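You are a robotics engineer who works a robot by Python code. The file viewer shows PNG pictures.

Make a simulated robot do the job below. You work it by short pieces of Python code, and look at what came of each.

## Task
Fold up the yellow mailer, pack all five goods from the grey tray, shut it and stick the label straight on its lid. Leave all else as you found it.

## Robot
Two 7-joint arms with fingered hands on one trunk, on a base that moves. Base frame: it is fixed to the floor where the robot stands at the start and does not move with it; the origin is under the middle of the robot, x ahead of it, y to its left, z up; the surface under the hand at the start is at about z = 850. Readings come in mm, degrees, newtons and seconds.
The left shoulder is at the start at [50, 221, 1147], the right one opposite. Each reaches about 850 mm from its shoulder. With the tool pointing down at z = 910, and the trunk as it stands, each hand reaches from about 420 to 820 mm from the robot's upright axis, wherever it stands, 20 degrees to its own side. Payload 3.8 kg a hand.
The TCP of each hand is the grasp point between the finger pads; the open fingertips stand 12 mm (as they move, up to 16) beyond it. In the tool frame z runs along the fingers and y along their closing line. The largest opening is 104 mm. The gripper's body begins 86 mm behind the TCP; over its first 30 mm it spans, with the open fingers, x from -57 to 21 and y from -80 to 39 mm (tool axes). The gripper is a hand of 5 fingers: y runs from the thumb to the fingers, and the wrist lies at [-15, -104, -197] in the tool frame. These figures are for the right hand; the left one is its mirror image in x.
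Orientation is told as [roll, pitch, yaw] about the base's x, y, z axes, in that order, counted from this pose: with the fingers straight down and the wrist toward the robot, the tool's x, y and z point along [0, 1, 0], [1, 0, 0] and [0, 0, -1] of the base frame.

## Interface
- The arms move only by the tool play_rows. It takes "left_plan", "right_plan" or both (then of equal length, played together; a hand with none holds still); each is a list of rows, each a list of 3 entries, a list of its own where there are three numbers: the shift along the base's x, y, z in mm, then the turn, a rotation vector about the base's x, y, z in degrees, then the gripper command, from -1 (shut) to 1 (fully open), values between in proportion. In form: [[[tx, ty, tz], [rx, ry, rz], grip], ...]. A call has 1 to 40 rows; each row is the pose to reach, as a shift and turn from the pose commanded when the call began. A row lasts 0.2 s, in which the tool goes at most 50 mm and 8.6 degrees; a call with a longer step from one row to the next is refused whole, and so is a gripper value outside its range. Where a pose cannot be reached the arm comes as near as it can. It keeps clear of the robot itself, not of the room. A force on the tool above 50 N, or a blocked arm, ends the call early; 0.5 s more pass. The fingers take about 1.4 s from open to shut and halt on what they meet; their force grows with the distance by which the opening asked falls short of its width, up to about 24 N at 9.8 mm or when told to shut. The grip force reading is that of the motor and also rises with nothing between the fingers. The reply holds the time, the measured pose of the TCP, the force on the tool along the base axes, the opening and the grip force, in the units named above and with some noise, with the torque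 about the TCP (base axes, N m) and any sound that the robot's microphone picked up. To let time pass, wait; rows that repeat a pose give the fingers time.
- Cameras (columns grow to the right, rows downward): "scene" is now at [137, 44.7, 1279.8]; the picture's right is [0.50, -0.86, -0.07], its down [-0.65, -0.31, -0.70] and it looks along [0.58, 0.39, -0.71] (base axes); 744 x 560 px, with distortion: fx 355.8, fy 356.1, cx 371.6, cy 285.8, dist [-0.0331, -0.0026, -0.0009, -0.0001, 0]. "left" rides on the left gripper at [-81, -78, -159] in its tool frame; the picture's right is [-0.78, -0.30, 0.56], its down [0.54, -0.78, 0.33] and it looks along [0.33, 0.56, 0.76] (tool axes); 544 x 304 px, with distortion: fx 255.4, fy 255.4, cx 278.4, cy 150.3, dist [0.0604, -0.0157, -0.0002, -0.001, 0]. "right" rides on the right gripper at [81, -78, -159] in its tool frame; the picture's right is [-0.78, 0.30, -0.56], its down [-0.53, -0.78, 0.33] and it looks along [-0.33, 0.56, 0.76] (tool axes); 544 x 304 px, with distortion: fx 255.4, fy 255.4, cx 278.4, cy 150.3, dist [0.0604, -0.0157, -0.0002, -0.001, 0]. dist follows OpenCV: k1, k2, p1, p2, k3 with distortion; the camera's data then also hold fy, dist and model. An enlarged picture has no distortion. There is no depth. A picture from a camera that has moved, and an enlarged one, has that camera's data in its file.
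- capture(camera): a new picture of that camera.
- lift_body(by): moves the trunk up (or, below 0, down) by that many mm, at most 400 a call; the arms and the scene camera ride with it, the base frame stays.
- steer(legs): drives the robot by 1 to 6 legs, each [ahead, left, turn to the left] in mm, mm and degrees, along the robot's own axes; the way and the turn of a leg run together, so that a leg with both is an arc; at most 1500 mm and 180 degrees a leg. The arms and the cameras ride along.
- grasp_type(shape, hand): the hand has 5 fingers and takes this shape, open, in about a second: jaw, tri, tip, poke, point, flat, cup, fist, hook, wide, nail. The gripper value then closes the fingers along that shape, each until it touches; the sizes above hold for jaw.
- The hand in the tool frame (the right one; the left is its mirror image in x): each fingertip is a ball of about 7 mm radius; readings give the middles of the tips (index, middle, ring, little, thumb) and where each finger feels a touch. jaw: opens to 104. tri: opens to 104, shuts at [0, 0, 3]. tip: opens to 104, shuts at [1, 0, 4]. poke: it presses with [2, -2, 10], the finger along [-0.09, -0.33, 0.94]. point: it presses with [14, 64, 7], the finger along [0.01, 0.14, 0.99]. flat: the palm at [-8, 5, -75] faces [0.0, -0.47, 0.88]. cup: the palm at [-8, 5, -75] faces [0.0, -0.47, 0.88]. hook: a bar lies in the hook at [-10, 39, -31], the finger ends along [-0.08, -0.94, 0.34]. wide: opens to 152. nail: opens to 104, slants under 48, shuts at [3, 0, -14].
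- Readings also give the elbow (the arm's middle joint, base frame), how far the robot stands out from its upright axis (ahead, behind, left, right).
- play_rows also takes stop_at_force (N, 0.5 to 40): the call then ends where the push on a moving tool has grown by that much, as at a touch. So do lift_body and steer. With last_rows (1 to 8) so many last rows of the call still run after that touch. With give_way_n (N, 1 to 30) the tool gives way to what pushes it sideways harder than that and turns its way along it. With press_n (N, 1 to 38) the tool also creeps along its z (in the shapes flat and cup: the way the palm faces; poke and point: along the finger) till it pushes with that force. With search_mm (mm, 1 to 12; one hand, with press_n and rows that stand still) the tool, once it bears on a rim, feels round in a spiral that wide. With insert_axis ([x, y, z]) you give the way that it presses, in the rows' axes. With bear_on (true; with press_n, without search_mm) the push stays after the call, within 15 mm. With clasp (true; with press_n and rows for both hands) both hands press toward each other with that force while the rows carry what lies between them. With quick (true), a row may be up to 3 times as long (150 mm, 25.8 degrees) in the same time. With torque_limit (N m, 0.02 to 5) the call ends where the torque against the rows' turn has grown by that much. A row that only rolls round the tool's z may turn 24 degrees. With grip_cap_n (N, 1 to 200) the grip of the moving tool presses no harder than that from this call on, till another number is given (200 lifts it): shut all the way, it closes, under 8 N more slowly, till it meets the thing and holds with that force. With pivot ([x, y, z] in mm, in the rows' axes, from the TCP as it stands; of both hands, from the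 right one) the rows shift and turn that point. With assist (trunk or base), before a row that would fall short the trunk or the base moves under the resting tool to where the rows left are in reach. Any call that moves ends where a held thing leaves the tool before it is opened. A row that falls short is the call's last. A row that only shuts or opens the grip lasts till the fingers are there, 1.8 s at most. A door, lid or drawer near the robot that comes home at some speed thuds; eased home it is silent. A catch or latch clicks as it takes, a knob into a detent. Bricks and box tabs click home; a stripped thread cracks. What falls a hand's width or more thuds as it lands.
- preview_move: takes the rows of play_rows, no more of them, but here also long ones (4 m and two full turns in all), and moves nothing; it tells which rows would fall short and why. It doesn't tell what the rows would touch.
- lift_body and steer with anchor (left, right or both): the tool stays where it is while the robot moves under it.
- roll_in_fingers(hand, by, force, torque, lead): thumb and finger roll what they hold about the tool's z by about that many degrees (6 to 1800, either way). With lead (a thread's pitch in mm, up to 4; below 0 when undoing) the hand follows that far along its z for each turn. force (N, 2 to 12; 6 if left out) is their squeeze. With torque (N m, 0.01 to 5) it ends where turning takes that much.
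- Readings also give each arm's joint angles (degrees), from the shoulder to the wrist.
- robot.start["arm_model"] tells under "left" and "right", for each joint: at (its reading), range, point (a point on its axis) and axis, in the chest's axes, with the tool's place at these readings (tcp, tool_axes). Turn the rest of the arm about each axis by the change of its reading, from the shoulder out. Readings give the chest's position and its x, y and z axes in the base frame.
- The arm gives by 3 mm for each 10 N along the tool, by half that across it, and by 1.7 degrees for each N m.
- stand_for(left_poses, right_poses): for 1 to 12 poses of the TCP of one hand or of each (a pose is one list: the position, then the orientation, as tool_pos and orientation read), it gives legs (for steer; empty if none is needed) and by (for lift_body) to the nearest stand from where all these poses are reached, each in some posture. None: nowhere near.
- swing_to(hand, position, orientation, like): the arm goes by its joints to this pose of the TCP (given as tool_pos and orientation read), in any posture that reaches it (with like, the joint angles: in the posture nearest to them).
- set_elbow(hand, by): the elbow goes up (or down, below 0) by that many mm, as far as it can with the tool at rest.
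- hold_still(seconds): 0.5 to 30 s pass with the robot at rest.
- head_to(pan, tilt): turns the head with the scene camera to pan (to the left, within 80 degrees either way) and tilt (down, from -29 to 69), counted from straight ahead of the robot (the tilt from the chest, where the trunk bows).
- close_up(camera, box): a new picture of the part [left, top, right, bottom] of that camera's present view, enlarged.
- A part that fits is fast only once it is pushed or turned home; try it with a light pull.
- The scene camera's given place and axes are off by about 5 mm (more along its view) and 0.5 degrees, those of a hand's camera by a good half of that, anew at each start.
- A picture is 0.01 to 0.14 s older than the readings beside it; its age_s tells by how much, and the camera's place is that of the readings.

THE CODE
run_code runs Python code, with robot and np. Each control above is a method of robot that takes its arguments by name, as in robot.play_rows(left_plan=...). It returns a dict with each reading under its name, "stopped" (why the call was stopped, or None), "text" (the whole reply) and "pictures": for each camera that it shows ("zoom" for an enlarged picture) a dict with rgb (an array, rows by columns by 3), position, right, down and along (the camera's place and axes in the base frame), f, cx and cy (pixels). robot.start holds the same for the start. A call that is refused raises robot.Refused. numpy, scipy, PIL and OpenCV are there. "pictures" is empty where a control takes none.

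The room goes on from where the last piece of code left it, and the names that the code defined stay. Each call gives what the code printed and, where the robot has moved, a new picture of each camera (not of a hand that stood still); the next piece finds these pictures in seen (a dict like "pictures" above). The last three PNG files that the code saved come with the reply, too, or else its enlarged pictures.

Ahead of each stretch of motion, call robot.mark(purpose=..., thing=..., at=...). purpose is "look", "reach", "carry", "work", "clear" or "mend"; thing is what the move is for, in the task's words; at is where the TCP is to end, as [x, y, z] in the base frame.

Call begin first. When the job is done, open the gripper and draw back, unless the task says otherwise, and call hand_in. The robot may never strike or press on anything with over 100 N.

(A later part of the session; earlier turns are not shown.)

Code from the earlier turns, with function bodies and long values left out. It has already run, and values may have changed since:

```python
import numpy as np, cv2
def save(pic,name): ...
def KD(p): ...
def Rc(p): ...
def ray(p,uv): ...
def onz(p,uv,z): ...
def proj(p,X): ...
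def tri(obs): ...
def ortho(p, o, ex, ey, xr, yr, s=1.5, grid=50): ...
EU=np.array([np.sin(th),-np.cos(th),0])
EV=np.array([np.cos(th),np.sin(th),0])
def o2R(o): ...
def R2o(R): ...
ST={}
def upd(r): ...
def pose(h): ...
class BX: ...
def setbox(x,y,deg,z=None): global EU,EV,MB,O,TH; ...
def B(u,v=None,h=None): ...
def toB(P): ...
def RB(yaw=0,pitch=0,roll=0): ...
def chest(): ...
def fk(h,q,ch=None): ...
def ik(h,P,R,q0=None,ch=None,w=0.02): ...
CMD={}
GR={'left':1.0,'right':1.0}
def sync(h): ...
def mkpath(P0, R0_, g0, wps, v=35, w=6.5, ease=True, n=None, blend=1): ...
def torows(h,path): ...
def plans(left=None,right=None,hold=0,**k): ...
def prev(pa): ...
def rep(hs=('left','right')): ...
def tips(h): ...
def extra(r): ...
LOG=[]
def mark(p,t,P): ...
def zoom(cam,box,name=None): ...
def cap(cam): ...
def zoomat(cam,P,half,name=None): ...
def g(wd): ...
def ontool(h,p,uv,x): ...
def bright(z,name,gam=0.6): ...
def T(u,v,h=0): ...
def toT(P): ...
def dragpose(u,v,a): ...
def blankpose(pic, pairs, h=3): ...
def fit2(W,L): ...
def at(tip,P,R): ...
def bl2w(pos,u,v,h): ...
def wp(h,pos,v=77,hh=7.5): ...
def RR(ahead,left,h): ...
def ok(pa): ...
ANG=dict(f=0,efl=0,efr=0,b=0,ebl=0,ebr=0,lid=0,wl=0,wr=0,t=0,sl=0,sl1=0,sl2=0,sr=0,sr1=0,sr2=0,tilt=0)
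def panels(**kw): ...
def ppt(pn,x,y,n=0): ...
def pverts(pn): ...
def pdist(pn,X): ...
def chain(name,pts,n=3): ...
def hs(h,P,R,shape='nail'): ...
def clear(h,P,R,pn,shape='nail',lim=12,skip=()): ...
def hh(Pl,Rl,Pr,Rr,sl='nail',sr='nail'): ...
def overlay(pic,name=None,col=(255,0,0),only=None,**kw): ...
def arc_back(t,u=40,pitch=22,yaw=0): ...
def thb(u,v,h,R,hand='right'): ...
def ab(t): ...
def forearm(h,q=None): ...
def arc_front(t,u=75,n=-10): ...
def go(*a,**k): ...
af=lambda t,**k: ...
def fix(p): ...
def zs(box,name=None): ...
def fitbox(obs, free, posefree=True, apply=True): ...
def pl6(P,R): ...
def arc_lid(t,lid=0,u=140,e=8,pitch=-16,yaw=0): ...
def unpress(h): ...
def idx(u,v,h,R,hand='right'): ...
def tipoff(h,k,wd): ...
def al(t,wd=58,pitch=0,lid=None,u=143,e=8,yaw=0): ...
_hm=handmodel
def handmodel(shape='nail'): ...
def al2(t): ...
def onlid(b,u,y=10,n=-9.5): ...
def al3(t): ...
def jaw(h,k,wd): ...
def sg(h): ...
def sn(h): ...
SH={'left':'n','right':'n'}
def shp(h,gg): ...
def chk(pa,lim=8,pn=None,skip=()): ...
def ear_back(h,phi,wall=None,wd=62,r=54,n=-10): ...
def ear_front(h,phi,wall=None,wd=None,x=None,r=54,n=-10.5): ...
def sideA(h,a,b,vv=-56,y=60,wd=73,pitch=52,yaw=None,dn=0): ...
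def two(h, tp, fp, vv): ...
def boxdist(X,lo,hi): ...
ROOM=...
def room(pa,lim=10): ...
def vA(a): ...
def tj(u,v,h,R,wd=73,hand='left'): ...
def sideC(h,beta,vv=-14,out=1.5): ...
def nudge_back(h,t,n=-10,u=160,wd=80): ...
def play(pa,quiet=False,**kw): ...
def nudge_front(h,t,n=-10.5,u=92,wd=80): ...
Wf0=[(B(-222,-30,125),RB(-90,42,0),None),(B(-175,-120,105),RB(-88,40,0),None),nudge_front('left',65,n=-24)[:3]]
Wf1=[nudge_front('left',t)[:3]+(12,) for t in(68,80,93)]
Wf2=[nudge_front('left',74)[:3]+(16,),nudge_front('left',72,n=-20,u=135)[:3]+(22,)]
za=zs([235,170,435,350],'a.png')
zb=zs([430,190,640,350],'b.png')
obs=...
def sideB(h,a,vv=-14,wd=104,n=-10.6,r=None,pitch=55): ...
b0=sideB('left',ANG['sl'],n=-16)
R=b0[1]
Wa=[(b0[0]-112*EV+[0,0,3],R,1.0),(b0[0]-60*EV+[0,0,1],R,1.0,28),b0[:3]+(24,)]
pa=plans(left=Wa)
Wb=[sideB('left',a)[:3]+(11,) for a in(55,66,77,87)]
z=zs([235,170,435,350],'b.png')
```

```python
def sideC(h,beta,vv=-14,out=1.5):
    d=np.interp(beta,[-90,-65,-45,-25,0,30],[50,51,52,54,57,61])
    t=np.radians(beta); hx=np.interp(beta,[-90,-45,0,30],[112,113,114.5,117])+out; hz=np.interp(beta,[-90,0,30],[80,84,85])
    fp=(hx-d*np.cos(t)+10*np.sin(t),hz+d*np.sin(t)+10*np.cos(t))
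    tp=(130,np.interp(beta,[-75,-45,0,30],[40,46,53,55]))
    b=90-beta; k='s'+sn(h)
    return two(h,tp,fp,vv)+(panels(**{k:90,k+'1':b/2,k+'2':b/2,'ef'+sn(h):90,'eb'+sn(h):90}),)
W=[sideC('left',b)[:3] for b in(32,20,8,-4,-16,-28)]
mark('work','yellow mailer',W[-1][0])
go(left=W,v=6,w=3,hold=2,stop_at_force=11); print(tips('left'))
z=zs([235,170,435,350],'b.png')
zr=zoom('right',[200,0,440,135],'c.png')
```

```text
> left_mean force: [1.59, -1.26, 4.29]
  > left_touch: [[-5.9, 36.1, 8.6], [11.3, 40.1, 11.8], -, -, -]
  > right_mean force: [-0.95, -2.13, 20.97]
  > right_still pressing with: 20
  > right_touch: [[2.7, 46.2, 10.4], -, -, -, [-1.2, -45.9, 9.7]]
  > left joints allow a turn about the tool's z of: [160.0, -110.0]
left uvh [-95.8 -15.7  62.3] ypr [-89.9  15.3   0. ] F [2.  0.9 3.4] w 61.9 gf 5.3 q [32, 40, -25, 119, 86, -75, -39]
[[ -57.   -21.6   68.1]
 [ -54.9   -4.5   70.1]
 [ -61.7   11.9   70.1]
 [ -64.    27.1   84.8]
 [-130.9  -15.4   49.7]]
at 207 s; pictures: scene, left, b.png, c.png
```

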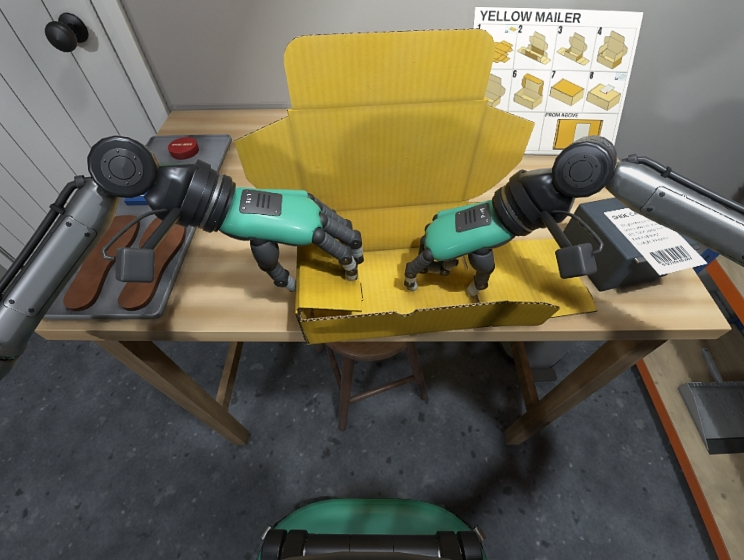

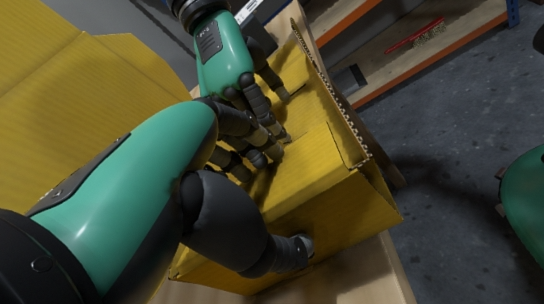

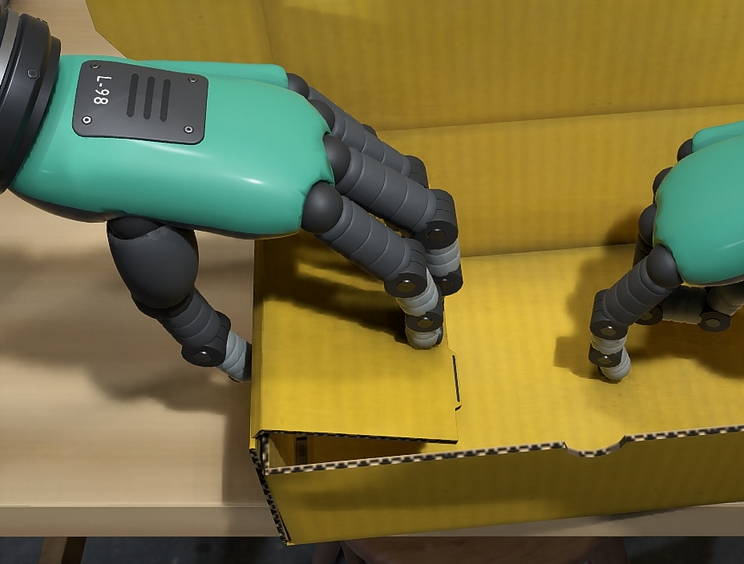

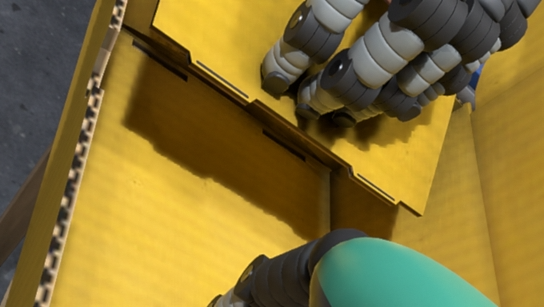

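```python
def sideC(h,beta,vv=-14,out=1.0):
    d=np.interp(beta,[-90,-25,0,30],[53,54.5,57,61])
    t=np.radians(beta); hx=np.interp(beta,[-90,-45,0,30],[112,113,114.5,117])+out; hz=np.interp(beta,[-90,0,30],[80,84,85])
    fp=(hx-d*np.cos(t)+10*np.sin(t),hz+d*np.sin(t)+10*np.cos(t))
    tp=(130.5,np.interp(beta,[-85,-45,0,30],[32,44,53,55]))
    b=90-beta; k='s'+sn(h)
    return two(h,tp,fp,vv)+(panels(**{k:90,k+'1':b/2,k+'2':b/2,'ef'+sn(h):90,'eb'+sn(h):90}),)
W=[sideC('left',b)[:3] for b in(-38,-48,-58,-68)]
mark('work','yellow mailer',W[-1][0])
go(left=W,v=5,w=3,hold=2,stop_at_force=11); print(tips('left'))
z=zs([235,170,435,350],'b.png')
zr=zoom('right',[200,0,440,135],'c.png')
```

```text
> left_touch: [[-6.1, 30.9, 9.3], [11.0, 34.1, 12.3], -, -, [-0.3, -29.1, 4.1]]
  > right_still pressing with: 20
  > right_touch: [[2.9, 44.5, 10.0], -, -, -, [-1.2, -44.8, 10.8]]
  > left joints allow a turn about the tool's z of: [160.0, -110.0]
  > stopped in row 3 (left hand): the held thing left the tool; the commanded pose is now the measured one
STOPPED stopped in row 3 (left hand): the held thing left the tool; the commanded pose is now the measured one
left uvh [-97.4 -14.8  59.9] ypr [-89.9  13.2   0.3] F [-0.4  0.5  0.1] w 56.2 gf 4.7 q [33, 40, -26, 119, 84, -76, -38]
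[[ -63.3  -20.6   64. ]
 [ -61.4   -3.7   64. ]
 [ -66.    12.3   66.1]
 [ -69.1   27.3   80.4]
 [-131.5  -14.2   48.9]]
at 208 s; pictures: scene, left, b.png, c.png
```

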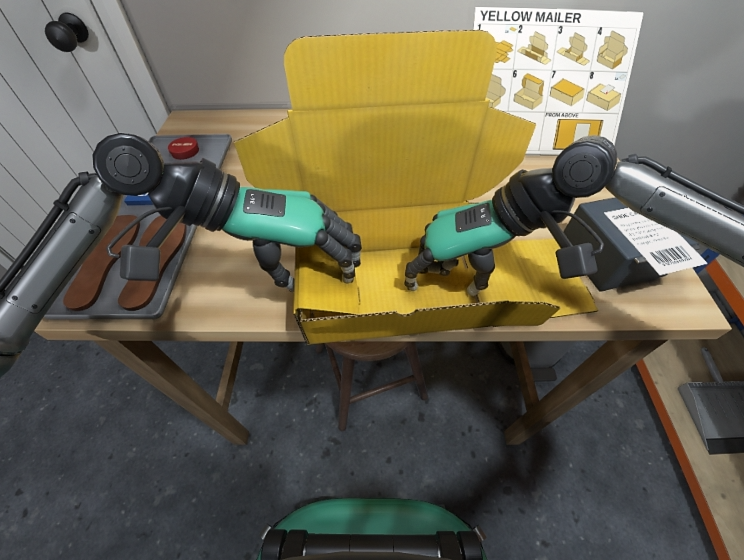

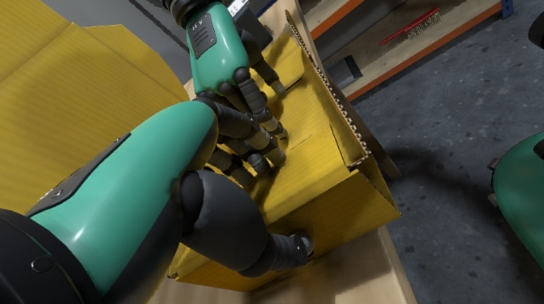

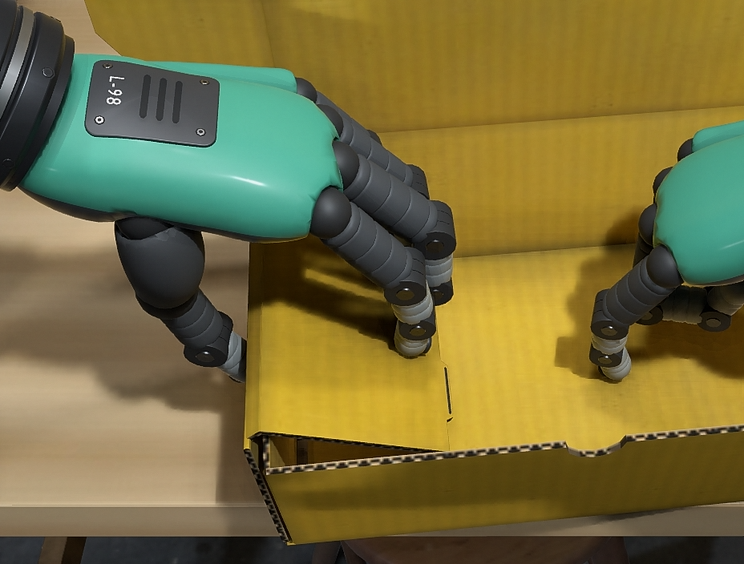

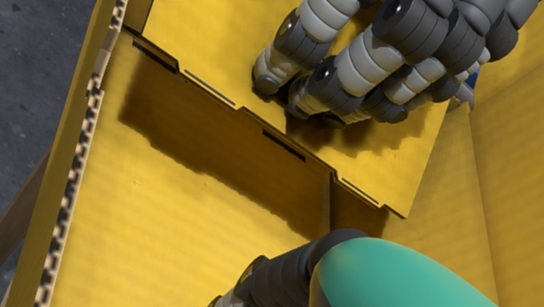

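```python
import re
def run(pa,maxn=8,**kw):
    # play, going on after stops that only say that the grip narrowed
    for _ in range(maxn):
        r=play(pa,quiet=True,**kw)
        m=re.search(r'stopped in row (\d+)',r['stopped'] or '')
        if not m: break
        i=int(m.group(1))
        for h,p in pa.items(): GR[h]=p[min(i,len(p))-1][2]
        if 'held thing' not in r['stopped'] or i>=len(list(pa.values())[0]): break
        pa={h:p[i-1:] if i>1 else p[i:] for h,p in pa.items()}
    rep(list(pa)); return r
GR['left']=g(50)
W=[sideC('left',b)[:3] for b in(-42,-50,-58,-68)]
run(plans(left=W,v=5,w=3,hold=2,ease=False),stop_at_force=11); print(tips('left'))
z=zs([235,170,435,350],'b.png')
zr=zoom('right',[200,0,440,135],'c.png')
```

```text
> left_touch: [[-5.8, 22.0, 7.5], [11.8, 26.8, 11.1], -, -, [-0.4, -23.7, 3.3]]
  > right_still pressing with: 20
  > right_touch: [[3.8, 45.9, 10.0], -, -, -, [-1.3, -45.8, 10.3]]
  > left joints allow a turn about the tool's z of: [160.0, -100.0]
  > stopped in row 6 (left hand): the force on the tool changed by as much as was asked; the commanded pose now lies on the row's line, as far along as the tool got
STOPPED stopped in row 6 (left hand): the force on the tool changed by as much as was asked; the commanded pose now lies on the row's line, as far along as the tool got
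left uvh [-101.4  -15.7   49.9] ypr [-89.9   2.8   0.4] F [-0.9 -1.4  3. ] w 43.2 gf 5.5 q [40, 39, -33, 118, 77, -83, -32]
[[ -73.6  -21.7   47.5]
 [ -72.3   -4.7   46.9]
 [ -77.2   10.9   50.5]
 [ -77.5   25.9   65.1]
 [-131.4  -15.7   45.5]]
at 209 s; pictures: scene, left, b.png, c.png
```

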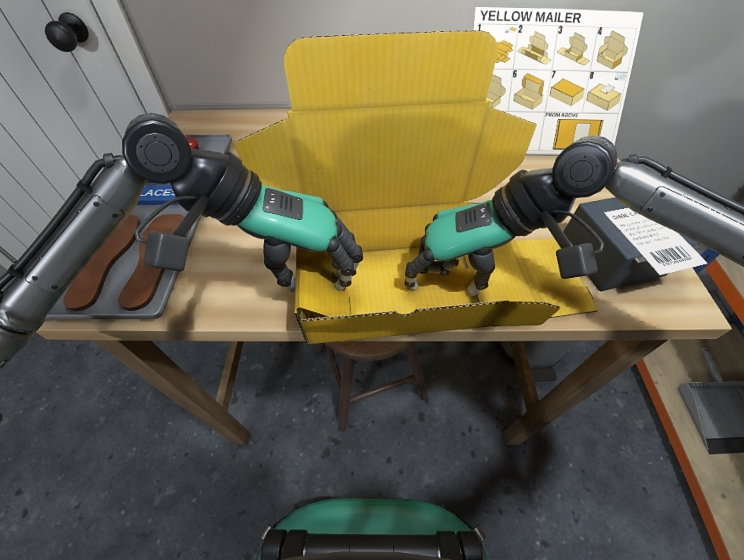

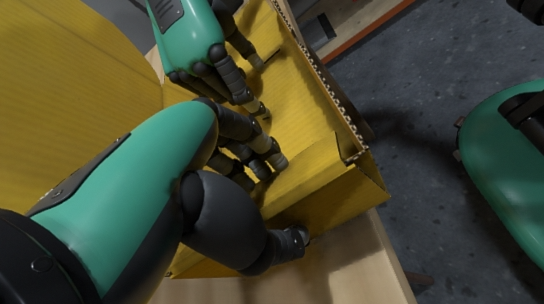

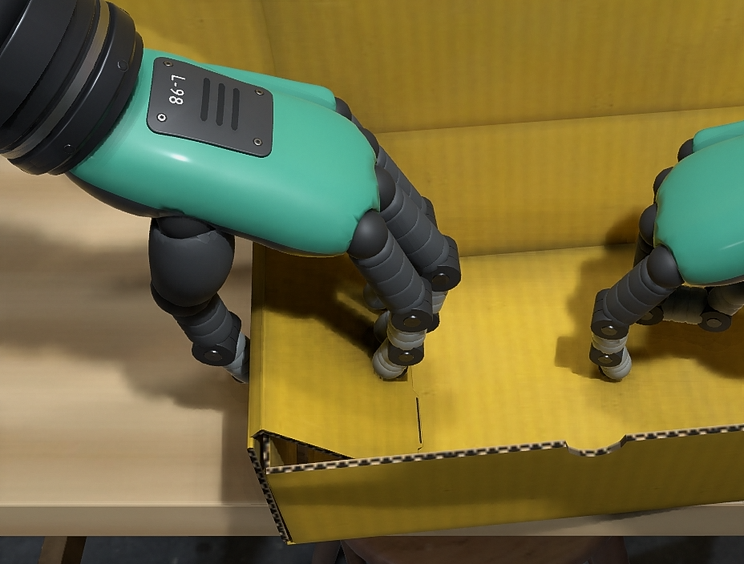

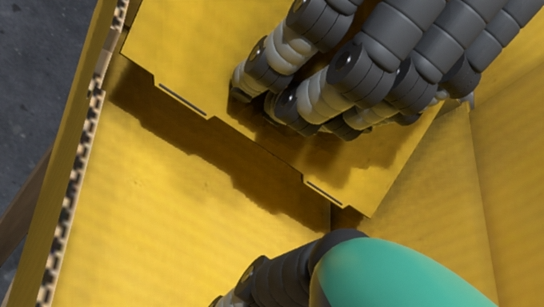

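```python
def pinch(h,wd,ht,pitch=0,vv=-15,ut=130.8):
    R=RB(sg(h)*90,pitch,0); return (at(jaw(h,'t',wd),B(sg(h)*ut,vv,ht),R),R,g(wd))
GR['left']=g(38); sync('left')
W=[pinch('left',32,44,-2),pinch('left',24,43,-5),pinch('left',17,42,-6)]
mark('work','yellow mailer',W[-1][0])
run(plans(left=W,v=3,w=2,hold=3,ease=False)); print(tips('left'))
z=zs([235,170,435,350],'b.png')
zr=zoom('right',[200,0,440,135],'c.png')
```

```text
> left_mean force: [4.89, -11.15, 13.93]
  > left_touch: [[-6.2, 26.0, 6.8], [10.0, 30.1, 11.5], [29.3, 23.4, 5.6], -, [0.3, -17.6, 2.2]]
  > right_mean force: [-0.97, -1.5, 20.6]
  > right_still pressing with: 20
  > right_touch: [[2.7, 46.0, 10.0], -, -, -, [-1.1, -43.5, 10.0]]
  > left joints allow a turn about the tool's z of: [160.0, -90.0]
left uvh [-107.1  -14.    49.3] ypr [-90.3  -4.3   0.4] F [11.3  0.3 13.2] w 40.7 gf 5.3 q [45, 38, -37, 117, 74, -88, -29]
[[ -78.3  -19.7   42.7]
 [ -76.1   -2.9   42.7]
 [ -80.8   14.    47.8]
 [ -82.9   28.    61. ]
 [-132.   -14.8   47.6]]
at 211 s; pictures: scene, left, b.png, c.png
```

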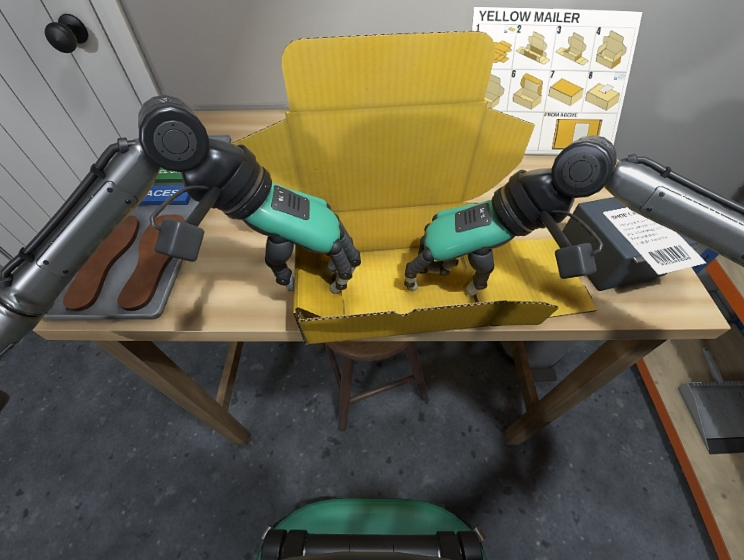

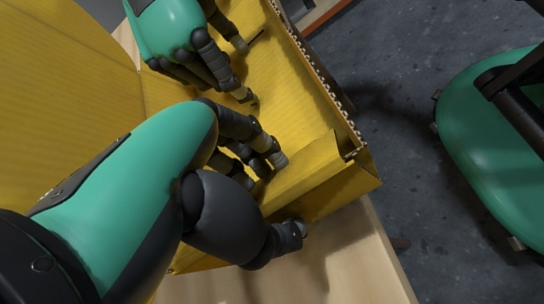

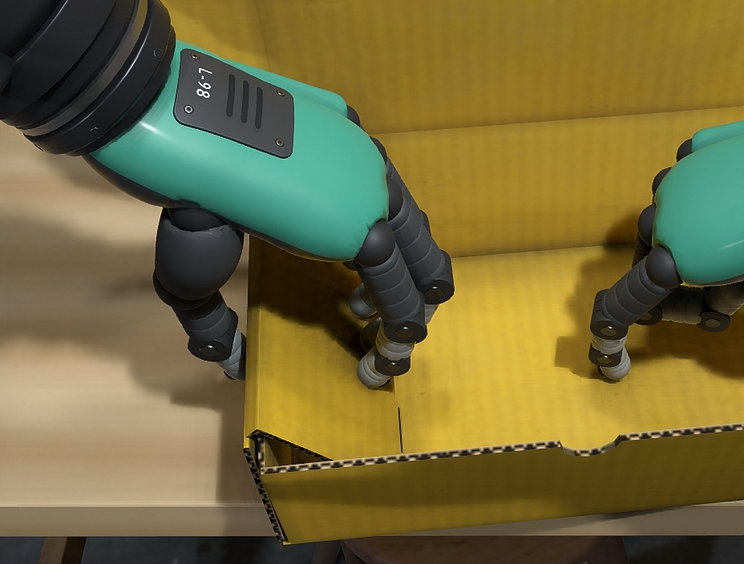

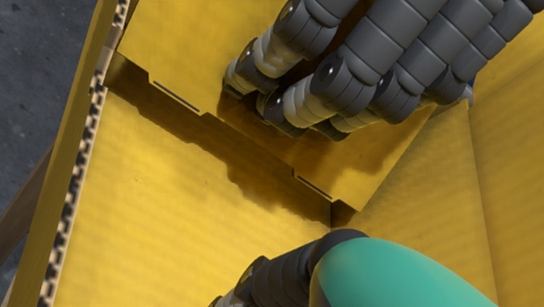

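```python
z=zs([280,295,340,340]); bright(z,'a.png',0.8)
z2=zoom('left',[310,125,400,205]); bright(z2,'b.png',0.7)
z3=zoom('right',[215,20,305,71]); bright(z3,'c.png',0.7)
```

```text
at 211 s; pictures: a.png, b.png, c.png
```

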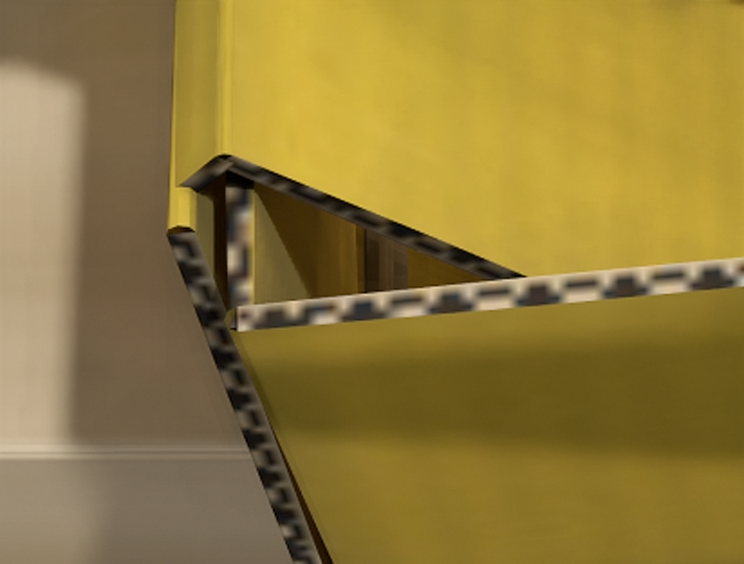

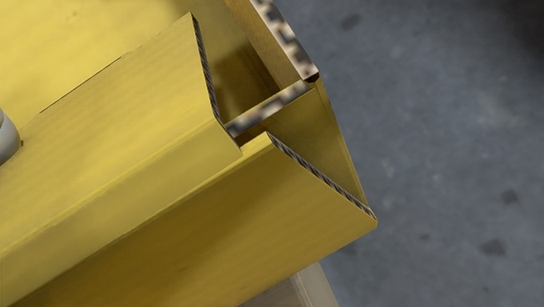

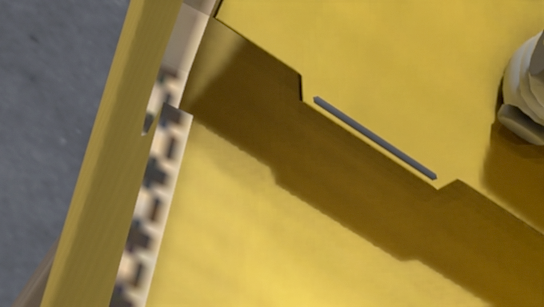

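```python
def sideD(h,psi,d,ht,vv=-14.5,ut=128.2,hx=111.5,hz=81.5):
    t=np.radians(psi); fp=(hx-d*np.cos(t)-9*np.sin(t),hz-d*np.sin(t)+9*np.cos(t))
    return two(h,(ut,ht),fp,vv)
W=[sideD('left',55,53,45),sideD('left',62,54,40),sideD('left',69,54.5,35)]
for w_ in W: print(toB(w_[0]),(w_[2]+1)*52)
print('cmd now',toB(CMD['left'][0]))
GR['left']=g(30)
mark('work','yellow mailer',W[-1][0])
run(plans(left=[W[0]+(3,),W[1],W[2]],v=3,w=2,hold=3,ease=False)); print(tips('left'))
z=zs([280,295,340,340]); bright(z,'a.png',0.8)
zr=zoom('right',[200,0,440,135],'c.png')
```

```text
[-100.6  -14.5   46.6] 39.40011533446897
[-102.9  -14.5   41.5] 34.93615795863402
[-105.6  -14.5   36.9] 29.54821426250682
cmd now [-114.3  -15.    42.8]
  > left_mean force: [1.13, -2.26, 13.99]
  > left_touch: [[-5.4, 22.1, 6.8], [9.9, 25.9, 10.9], [30.0, 21.6, 6.6], -, [-0.2, -21.8, 3.4]]
  > right_mean force: [-0.56, -3.09, 20.39]
  > right_still pressing with: 20
  > right_touch: [[3.4, 44.5, 10.3], -, -, -, [-0.1, -44.1, 10.4]]
  > left joints allow a turn about the tool's z of: [160.0, -100.0]
left uvh [-101.9  -13.1   42.3] ypr [-90.3  -0.8   0.2] F [ 3.   0.1 13.9] w 38.1 gf 4.9 q [42, 38, -35, 117, 75, -85, -31]
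[[ -76.8  -18.7   38.4]
 [ -75.    -2.5   38.1]
 [ -78.8   14.7   42.2]
 [ -79.2   28.8   54.5]
 [-129.   -13.1   39.8]]
at 214 s; pictures: scene, left, a.png, c.png
```

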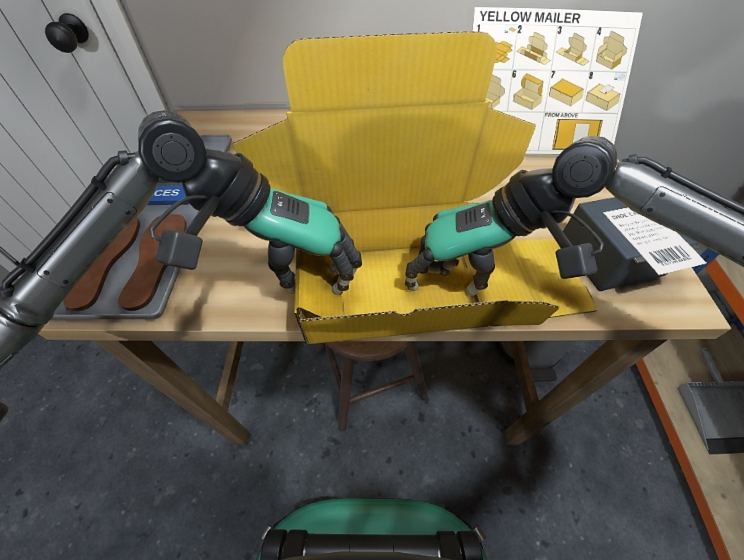

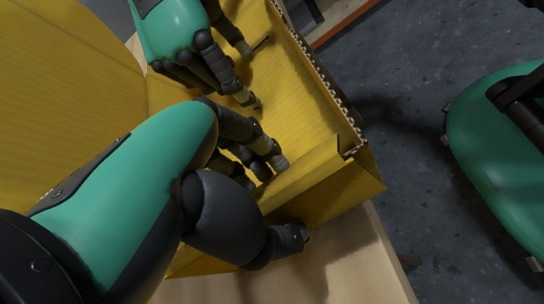

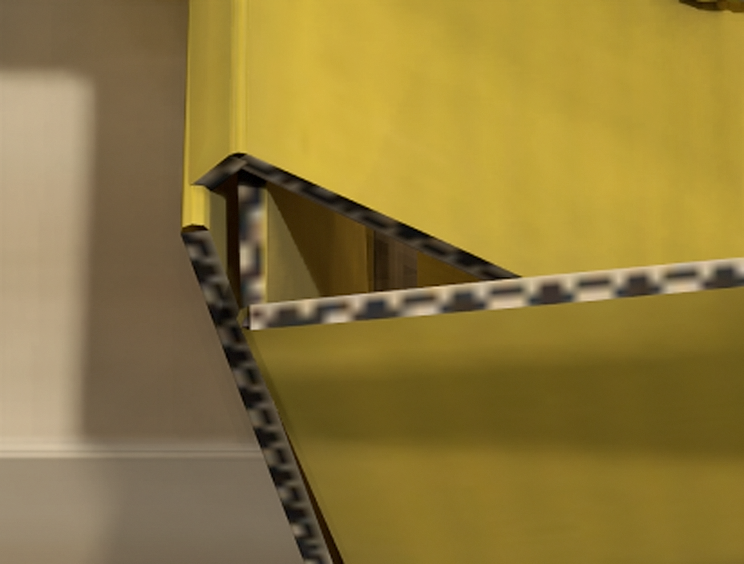

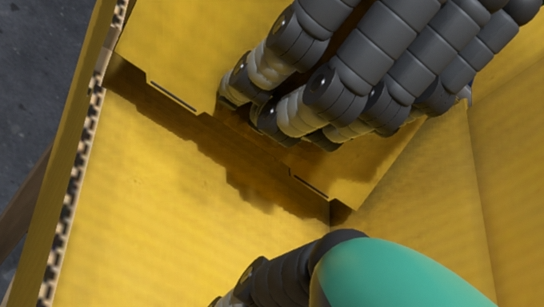

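```python
for r in LOG[-6:]:
    print(r['time_s'],'F',np.array(r['left_wrist_force'])@MB,'M',np.array(r['left_wrist_torque'])@MB*1000,'w',r['left_width'],'gf',r['left_grasp_force'],r['left_fingertips'][0],r['left_fingertips'][4])
print(LOG[-1]['text'])
z=zs([270,190,350,250]); bright(z,'a.png',0.8)
z2=zoom('left',[140,230,260,298]); bright(z2,'b.png',0.7)
z3=zoom('right',[340,30,460,98]); bright(z3,'c.png',0.7)
```

```text
202.7 F [-1.6  0.1 -1.3] M [ 3.4 63.2 10. ] w 99.1 gf 0.0 [-6.6, 58.5, 3.5] [0.2, -59.0, 1.6]
206.5 F [2.  0.9 3.4] M [  32.4 -163.2    0. ] w 61.9 gf 5.3 [-6.0, 38.9, 4.6] [0.3, -37.2, 2.9]
207.6 F [-0.4  0.5  0.1] M [ -5.4 -40.9   0. ] w 56.2 gf 4.7 [-5.9, 34.1, 3.8] [0.6, -35.8, 2.9]
209.4 F [-0.9 -1.4  3. ] M [ 18.9 -61.2   0. ] w 43.2 gf 5.5 [-6.1, 27.6, 3.7] [0.0, -30.2, 2.9]
211.3 F [11.3  0.3 13.2] M [ 106.8 -547.3  -60. ] w 40.7 gf 5.3 [-5.6, 29.3, 4.4] [-1.0, -24.7, 3.6]
213.8 F [ 3.   0.1 13.9] M [  71.9 -254.   -60. ] w 38.1 gf 4.9 [-5.4, 25.1, 3.5] [-0.1, -27.1, 2.9]
time_s: 213.8
left_tool_pos: [327.5, 314.3, 892.3]
left_orientation: [0.2, 0.8, -68.8]
left_wrist_force: [1.2, -2.8, 13.9]
left_mean force: [1.13, -2.26, 13.99]
left_wrist_torque: [-0.21, -0.16, -0.06]
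left_width: 38.1
left_grasp_force: 4.9
left_shape: jaw
left_fingertips: [[-5.4, 25.1, 3.5], [10.8, 26.9, 3.9], [28.0, 22.9, -0.1], [42.1, 22.3, -12.4], [-0.1, -27.1, 2.9]]
left_touch: [[-5.4, 22.1, 6.8], [9.9, 25.9, 10.9], [30.0, 21.6, 6.6], -, [-0.2, -21.8, 3.4]]
left_joint angles: [42.1, 38.4, -35.3, 116.7, 75.4, -85.0, -31.1]
left_elbow: [42.6, 565.3, 961.9]
right_tool_pos: [389.4, 155.5, 863.6]
right_orientation: [-0.4, -0.1, 99.0]
right_wrist_force: [-0.9, -3.2, 19.9]
right_mean force: [-0.56, -3.09, 20.39]
right_still pressing with: 20
right_wrist_torque: [-0.16, 0.04, -0.04]
right_width: 70.5
right_grasp_force: 0.1
right_shape: nail
right_fingertips: [[-0.2, 42.3, 3.0], [-7.7, -4.0, -46.3], [-24.4, -7.8, -55.2], [-36.2, -8.0, -62.0], [-3.6, -39.6, 2.1]]
right_touch: [[3.4, 44.5, 10.3], -, -, -, [-0.1, -44.1, 10.4]]
right_joint angles: [62.0, 54.9, -63.1, 112.4, 90.8, -62.7, -36.0]
right_elbow: [273.2, -237.5, 1044.5]
left joints allow a turn about the tool's z of: [160.0, -100.0]
trunk travel left (down, up): [-226.0, 231.0]
robot x, y, heading: [-48.9, 135.5, 15.4]
stands out: [495.0, 376.0, 466.0, 520.0]
chest position: [-45.7, 136.8, 1154.2]
chest axes: [[0.9549, 0.2633, -0.1374], [-0.2657, 0.964, 0.0005], [0.1326, 0.036, 0.9905]]
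head pan, tilt: [0.0, 45.9]
at 214 s; pictures: a.png, b.png, c.png
```

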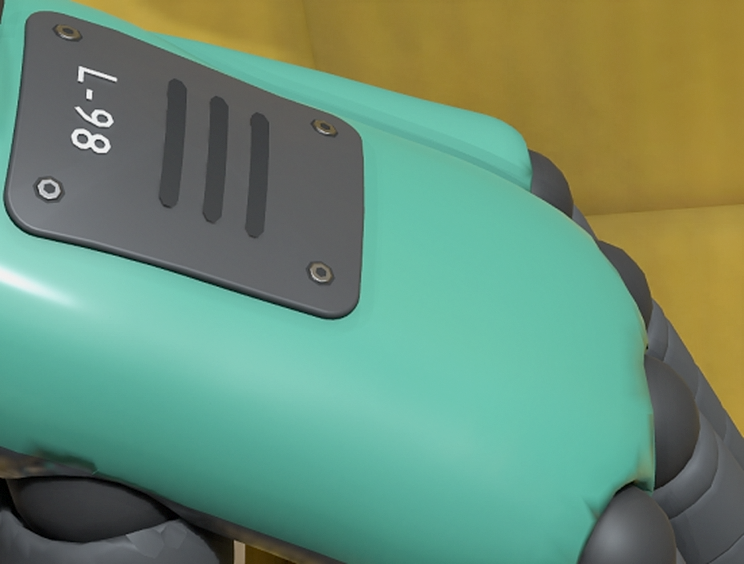

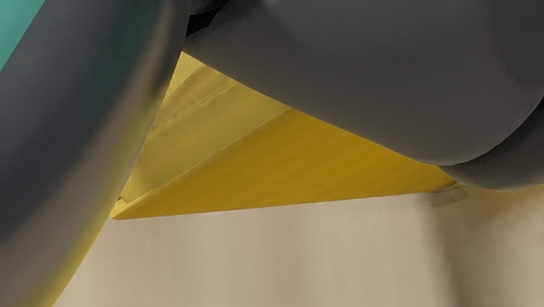

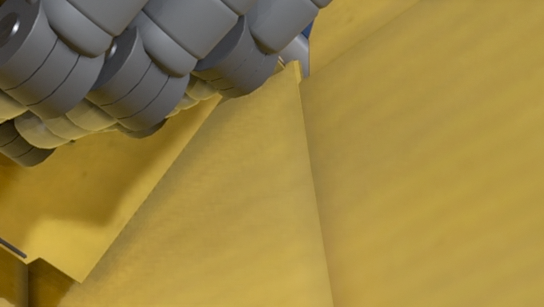

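```python
z=zs([282,297,332,335]); bright(z,'a.png',0.8)
z2=zoom('left',[315,125,385,165]); bright(z2,'b.png',0.7)
z3=zoom('right',[215,0,275,34]); bright(z3,'c.png',0.7)
```

```text
at 214 s; pictures: a.png, b.png, c.png
```

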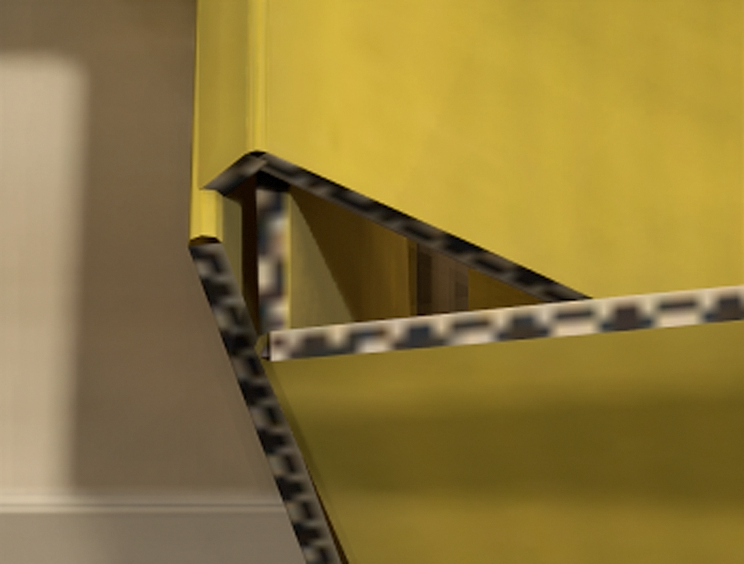

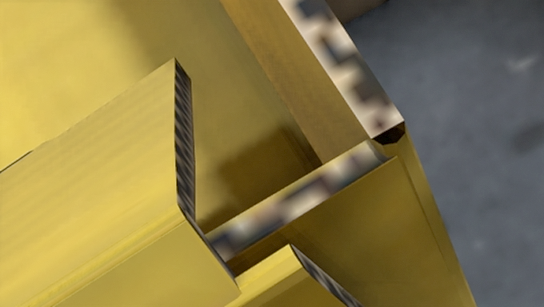

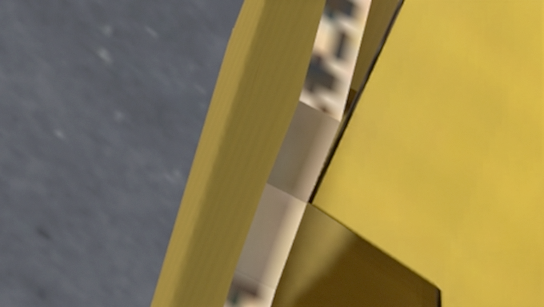

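```python
pairs={'outer top corner':((218,240),(289,243)),'apex':((258,152),(178,203)),'bridge start':((203,188),(241,293)),'front top inner':((270,333),(372,138)),'front top outer':((270,360),(404,121))}
for k,(a,b) in pairs.items():
    X,res=tri([(z,a),(z2,b)]); print(k,toB(X),np.round(res,1))
def line3(p1,l1,p2,l2):
    n=[];d=[]
    for p,l in((p1,l1),(p2,l2)):
        r=ray(p,l); nn=np.cross(r[0],r[1]); nn/=np.linalg.norm(nn); n.append(nn); d.append(nn@p['position'])
    return [toB(np.linalg.solve(np.array(n+[EV]),d+[EV@B(0,v,0)])) for v in(-84,-72)]
print('ear outer edge',line3(z,[(258,330),(258,180)],z2,[(383,163),(227,262)]))
print('ear inner edge',line3(z,[(287,330),(288,190)],z2,[(367,140),(205,237)]))
```

```text
outer top corner [-122.1  -77.9   81. ] [0.8 0.8]
apex [-118.3  -73.9   86.6] [0.9 0.9]
bridge start [-123.4  -73.5   81.2] [0.6 0.6]
front top inner [-118.3  -85.9   79.8] [0.8 0.8]
front top outer [-118.3  -88.1   79.6] [0.7 0.7]
ear outer edge [array([-119.7,  -84. ,   79.7]), array([-119.8,  -72. ,   79.7])]
ear inner edge [array([-117.5,  -84. ,   79.6]), array([-117.5,  -72. ,   80. ])]
at 214 s; pictures: none, as the robot has not moved
```

```python
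def g(wd,h=None): return wd/(76. if (h and SH[h]=='w') else 52.)-1
def shp(h,gg):
    wd=max((gg+1)*(76 if SH[h]=='w' else 52),0.)
    return ('n',wd) if SH[h]=='n' else wd
def zt(wd): return float(np.interp(wd,[104,130,152],[0,-7,-16]))
def jaw(h,k,wd):
    y=wd/2+7.3; s=sg(h); dz=zt(wd)
    return np.array([6.*s,y,3.5+dz]) if k=='i' else (np.array([-11.*s,y,4.+dz]) if k=='m' else np.array([0,-y-0.5,2.5+dz]))
_hm2=handmodel
def handmodel(shape='nail'):
    if not isinstance(shape,(tuple,str)) and shape>104:
        b=[x for x in _hm(50) if x[0] in('palm','cam')]; y=shape/2+7.3; dz=zt(shape)
        f=[('ttip',np.array((0,-y-.5,2.5+dz,7.5)))]+chain('thb',[(0,-y+2,-21+dz,10),(0,-y*0.5-30,-56+dz/2,13),(0,-35,-95,18)])
        for x,z in((6,3.5),(-11,4),(-28,0),(-45,-16)): f+=[('itip',np.array((x,y,z+dz,7.)))]+chain('fin',[(x,y,z-19+dz,9),(x,y-7,z-42+dz,10),(x,32,-85,11)],2)
        return b+f
    return _hm2(shape)
z=zs([430,150,640,350],'b.png'); za=zs([235,170,435,350])
overlay(z,'a.png')
```

```text
at 214 s; pictures: b.png, a.png
```

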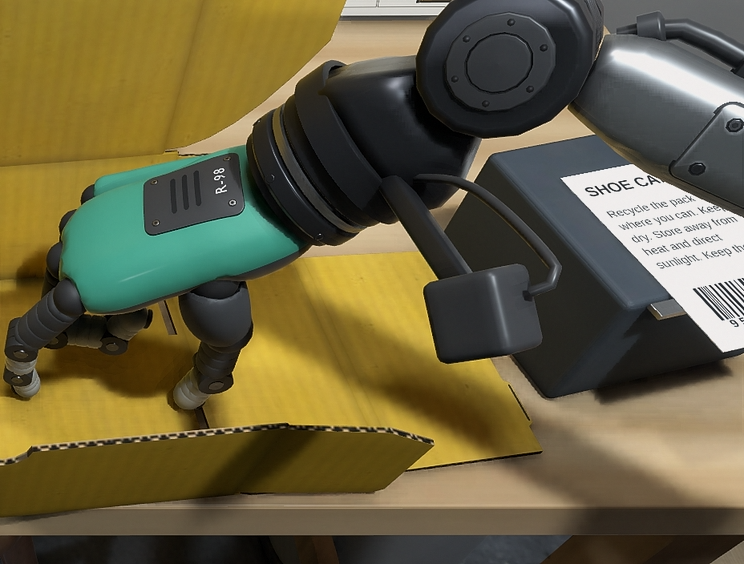

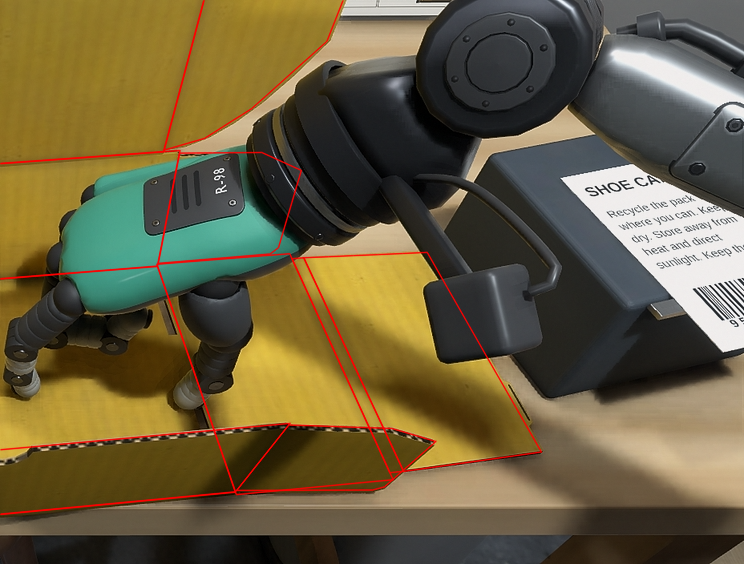

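```python
def two3(h,Tp,Fp,zdir):
    Tp=B(Tp);Fp=B(Fp); zd=MB@np.array(zdir,float); s=sg(h)
    y=Fp-Tp
    for _ in range(4):
        yy=y/np.linalg.norm(y); zz=zd-yy*(zd@yy); zz/=np.linalg.norm(zz); xx=np.cross(yy,zz); y=Fp-Tp-6*s*xx-1.0*zz
    R=np.array([xx,yy,zz]).T; wd=np.linalg.norm(y)-15.1
    return (at(jaw(h,'t',wd),Tp,R),R,g(wd,h))
ANG.update(sl=90,sl1=48,sl2=100,efl=90,ebl=90)
unpress('right'); Pr=pose('right')[0]
W1=[(Pr+[0,0,25],None,g(76),16),(B(150,-10,85),RB(60,0,5),g(90)),(B(228,0,105),RB(5,-8,35),1.0)]
pa=plans(right=W1); chk(pa); room(pa); print(ok(pa))
SH['right']='w'
zd=(-0.62,0,-0.78)
def ebp(phi,wall,x=48,r=50,n=-9.3): return ppt(panels(ebr=phi,b=wall)['ebr'],x,r,n)
def far(Fp,du,dh,L=166): return np.array(Fp)+[du,-np.sqrt(L*L-du*du-dh*dh),dh]
F0=ebp(0,80,r=88,n=-18); F1=ebp(0,80,n=-16); F2=ebp(14,84); F3=ebp(27,86); F4=ebp(33,88); F5=ebp(38,91)
seq=[(far(F0,5,58),F0,0,80,82),(far(F1,5,58),F1,0,80,82),(far(F2,0,56),F2,14,84,82),(far(F3,-8,52),F3,27,86,82),(far(F3,-18,28),F3,27,86,82),(far(F3,-24,4),F3,27,86,82),((141,-92,55),F4,33,88,82),((141,-83.5,56),F5,38,91,90)]
Wq=[]
for Tp,Fp,phi,wb,wf in seq:
    w_=two3('right',Tp,Fp,zd); Wq.append(w_)
    print(np.round(Tp),np.round(Fp),round((w_[2]+1)*76),clear('right',w_[0],w_[1],panels(ebr=phi,b=wb,f=wf),shape=shp('right',w_[2]),lim=8),ik('right',w_[0],w_[1])[0])
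room({'right':Wq}); SH['right']='n'
```

```text
17 rows; near: {('r', 'itip', 'base'): (-4.6, 0), ('r', 'idx', 'base'): (4.1, 0), ('r', 'ttip', 'base'): (-5.3, 0), ('r', 'thb', 'base'): (5.4, 0), ('r', 'ttip', 'sr'): (0.2, 0), ('r', 'thb', 'sr'): (6.1, 0)} hands (53, 'fin', 'idx', 2)
room {('r', 'table'): (-2.8, 'ttip', 0)}
True
[212. -55. 105.] [207. 101.  47.] 151 {} [ 62.9  73.7 -60.3 103.  105.4 -58.3  33.8]
[174. -57. 105.] [169.  99.  47.] 151 {('itip', 'ebr'): 6.7} [ 62.8  71.3 -60.3 107.3 100.2 -57.   41.3]
[169. -80. 107.] [169.  76.  51.] 151 {('itip', 'ebr'): 2.1, ('fin', 'ebr'): 6.5} [ 61.7  76.7 -60.8 114.1  99.1 -53.4  44.9]
[159. -94. 103.] [167.  63.  51.] 151 {('itip', 'ebr'): 2.3} [ 60.4  80.4 -61.3 120.   94.8 -49.3  50.9]
[149. -99.  79.] [167.  63.  51.] 151 {('ttip', 'efr'): 6.2, ('itip', 'ebr'): 2.3, ('fin', 'ebr'): 5.8} [ 56.4  84.3 -62.6 126.8  80.4 -38.1  59.8]
[ 143. -101.   55.] [167.  63.  51.] 151 {('thb', 'efr'): 2.1, ('itip', 'ebr'): 2.3, ('fin', 'ebr'): 3.4} [ 51.4  86.6 -63.7 130.9  60.2 -28.6  72.9]
[141 -92  55] [166.  57.  51.] 136 {('ttip', 'efr'): 0.3, ('thb', 'efr'): -6.0, ('itip', 'ebr'): 2.3, ('fin', 'ebr'): 4.8} [ 52.4  87.1 -64.  131.6  59.  -29.7  75.5]
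[141. -84.  56.] [164.  50.  50.] 121 {('ttip', 'efr'): -0.7, ('thb', 'efr'): -5.1, ('itip', 'ebr'): 2.3, ('fin', 'ebr'): 6.5} [ 53.6  87.1 -63.9 131.4  61.7 -31.2  74.4]
room {('r', 'disp'): (-10.0, 'fin', 0)}
at 214 s; pictures: scene
```

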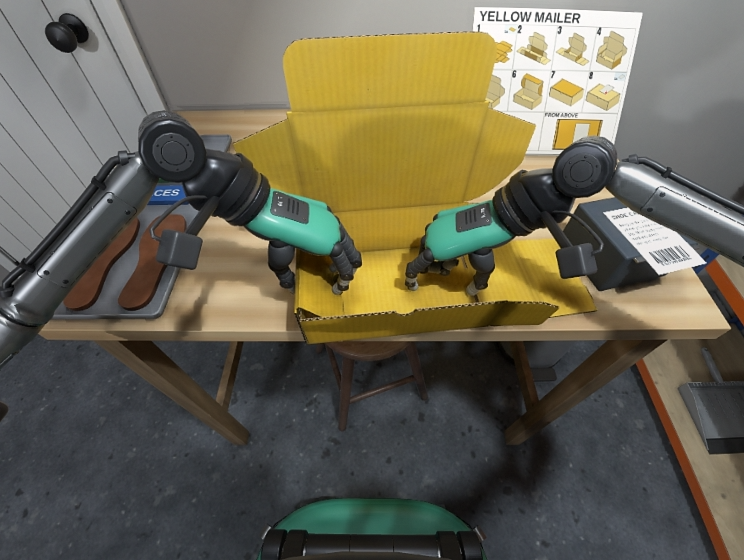

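```python
def room(pa,lim=10):
    out={}
    for h,p in pa.items():
        for i,(P,R,gg) in enumerate(p):
            nm,X,r=hs(h,P,R,shp(h,gg)); X=toT(B(X))
            for k,(lo,hi) in ROOM.items():
                Y=X
                if k in('disp','label'):
                    a=np.radians(15); d=X-np.array([334,68,0]); Y=np.c_[d[:,0]*np.cos(a)+d[:,1]*np.sin(a),-d[:,0]*np.sin(a)+d[:,1]*np.cos(a),d[:,2]]
                d=boxdist(Y,lo,hi)-r; j=d.argmin()
                if d[j]<min(lim,out.get((h[0],k),(99,))[0]): out[(h[0],k)]=(round(float(d[j]),1),nm[j],i)
    print('room',out)
ROOM['disp']=([0,0,0],[125,110,82]); ROOM['label']=([20,-45,65],[105,20,85])
W1=[(Pr+[0,0,25],None,g(76),16),(B(150,-10,88),RB(60,0,5),g(90)),(B(208,0,112),RB(3,-15,33),1.0)]
pa=plans(right=W1); chk(pa); room(pa)
mark('reach','yellow mailer',W1[-1][0])
go(right=W1)
r=upd(robot.grasp_type(shape='wide',hand='right')); extra(r); SH['right']='w'; GR['right']=1.0; sync('right'); rep(); print(ST['right_fingertips'])
F0=ebp(0,80,x=78,r=78,n=-18)
Wq[0]=two3('right',far(F0,5,50),F0,zd)
pa=plans(right=Wq[:2]); chk(pa); room(pa); print(ok(plans(right=Wq)))
z=zs([430,150,640,350]); overlay(z,'a.png')
```

```text
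18 rows; near: {('r', 'itip', 'base'): (-4.9, 0), ('r', 'idx', 'base'): (3.8, 0), ('r', 'ttip', 'base'): (-5.5, 0), ('r', 'thb', 'base'): (5.1, 0), ('r', 'ttip', 'sr'): (0.1, 0), ('r', 'thb', 'sr'): (5.9, 0)} hands (53, 'fin', 'idx', 2)
room {('r', 'table'): (-3.0, 'ttip', 0)}
  > left_touch: [[-6.0, 20.8, 6.1], [10.5, 26.1, 11.0], [29.2, 20.6, 5.7], -, [0.1, -20.9, 2.4]]
  > right joints allow a turn about the tool's z of: [160.0, -120.0]
right uvh [206.8  -0.7 113.4] ypr [  3.1 -15.1  33.2] F [0.3 0.4 1. ] w 97.3 gf 0.0 q [62, 80, -52, 112, 103, -62, 33]
  > left_touch: [[-7.0, 20.4, 6.0], [11.0, 25.3, 11.1], [29.9, 20.0, 6.1], -, [0.3, -20.9, 2.6]]
left uvh [-102.6  -13.3   41.3] ypr [-90.1  -0.7   0. ] F [ 1.3 -1.8 13.7] w 37.7 gf 5.3 q [42, 38, -35, 117, 75, -85, -31]
right uvh [206.7  -0.8 113.4] ypr [  3.3 -15.3  33.4] F [-0.3  0.4  1.1] w 149.2 gf 0.1 q [62, 79, -52, 112, 103, -62, 33]
[[6.2, 81.9, -12.7], [-12.2, 77.4, -9.7], [-28.0, 74.9, -12.0], [-46.2, 70.2, -29.2], [2.9, -82.2, -14.1]]
4 rows; near: {('r', 'itip', 'ebr'): (6.4, 3), ('r', 'fin', 'ebr'): (8.0, 3)} hands (223, 'fin', 'ttip', 3)
room {}
True
at 219 s; pictures: scene, right, a.png
```

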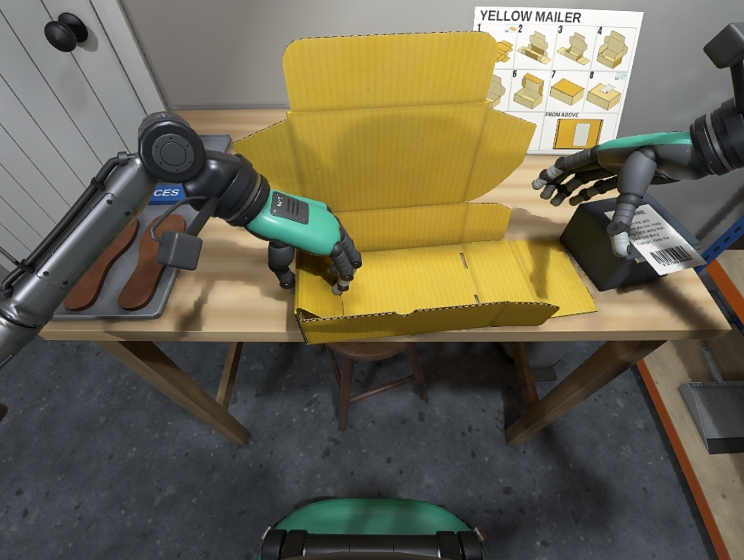

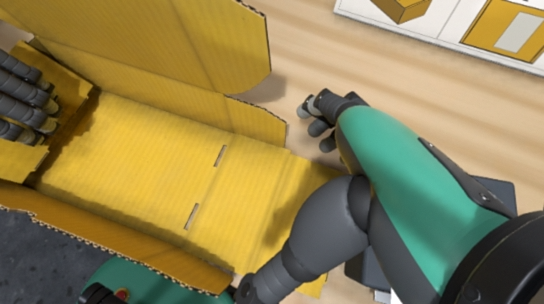

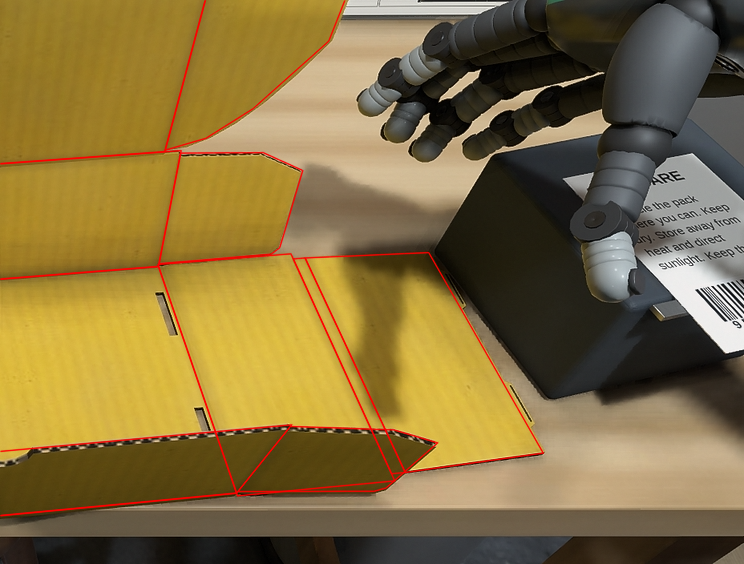

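```python
mark('work','yellow mailer',Wq[5][0])
go(right=[Wq[0],Wq[1]+(18,),Wq[2]+(12,),Wq[3]+(12,),Wq[4]+(14,),Wq[5]+(14,)],v=25,w=5,hold=2); print(tips('right')); rep(['left'])
z=zs([250,130,620,380]); overlay(z,'a.png',ebr=27)
```

```text
> left_mean force: [1.21, -1.08, 12.08]
  > left_touch: [[-6.1, 21.3, 7.8], [12.4, 24.9, 10.9], [29.1, 19.9, 4.8], -, [-0.8, -21.3, 3.7]]
  > right_mean force: [-0.1, -7.97, 20.55]
  > right_touch: [[8.1, 74.7, -20.5], -, -, -, [0.1, -70.1, -20.2]]
  > right joints allow a turn about the tool's z of: [120.0, -10.0]
right uvh [151.4 -19.9  49.6] ypr [-9.4 -4.  38.5] F [ 6.3 -2.7 21.8] w 151.8 gf 0.0 q [52, 88, -63, 131, 67, -30, 69]
[[ 168.7   60.5   58.6]
 [ 180.9   60.1   46.4]
 [ 197.    56.    39. ]
 [ 223.2   46.7   45.3]
 [ 144.  -103.7   70.4]]
left uvh [-102.3  -12.1   40.2] ypr [-90.   -0.8   0.1] F [ 1.3  0.7 12.6] w 37.3 gf 4.9 q [42, 38, -35, 117, 75, -85, -31]
at 223 s; pictures: scene, right, a.png
```

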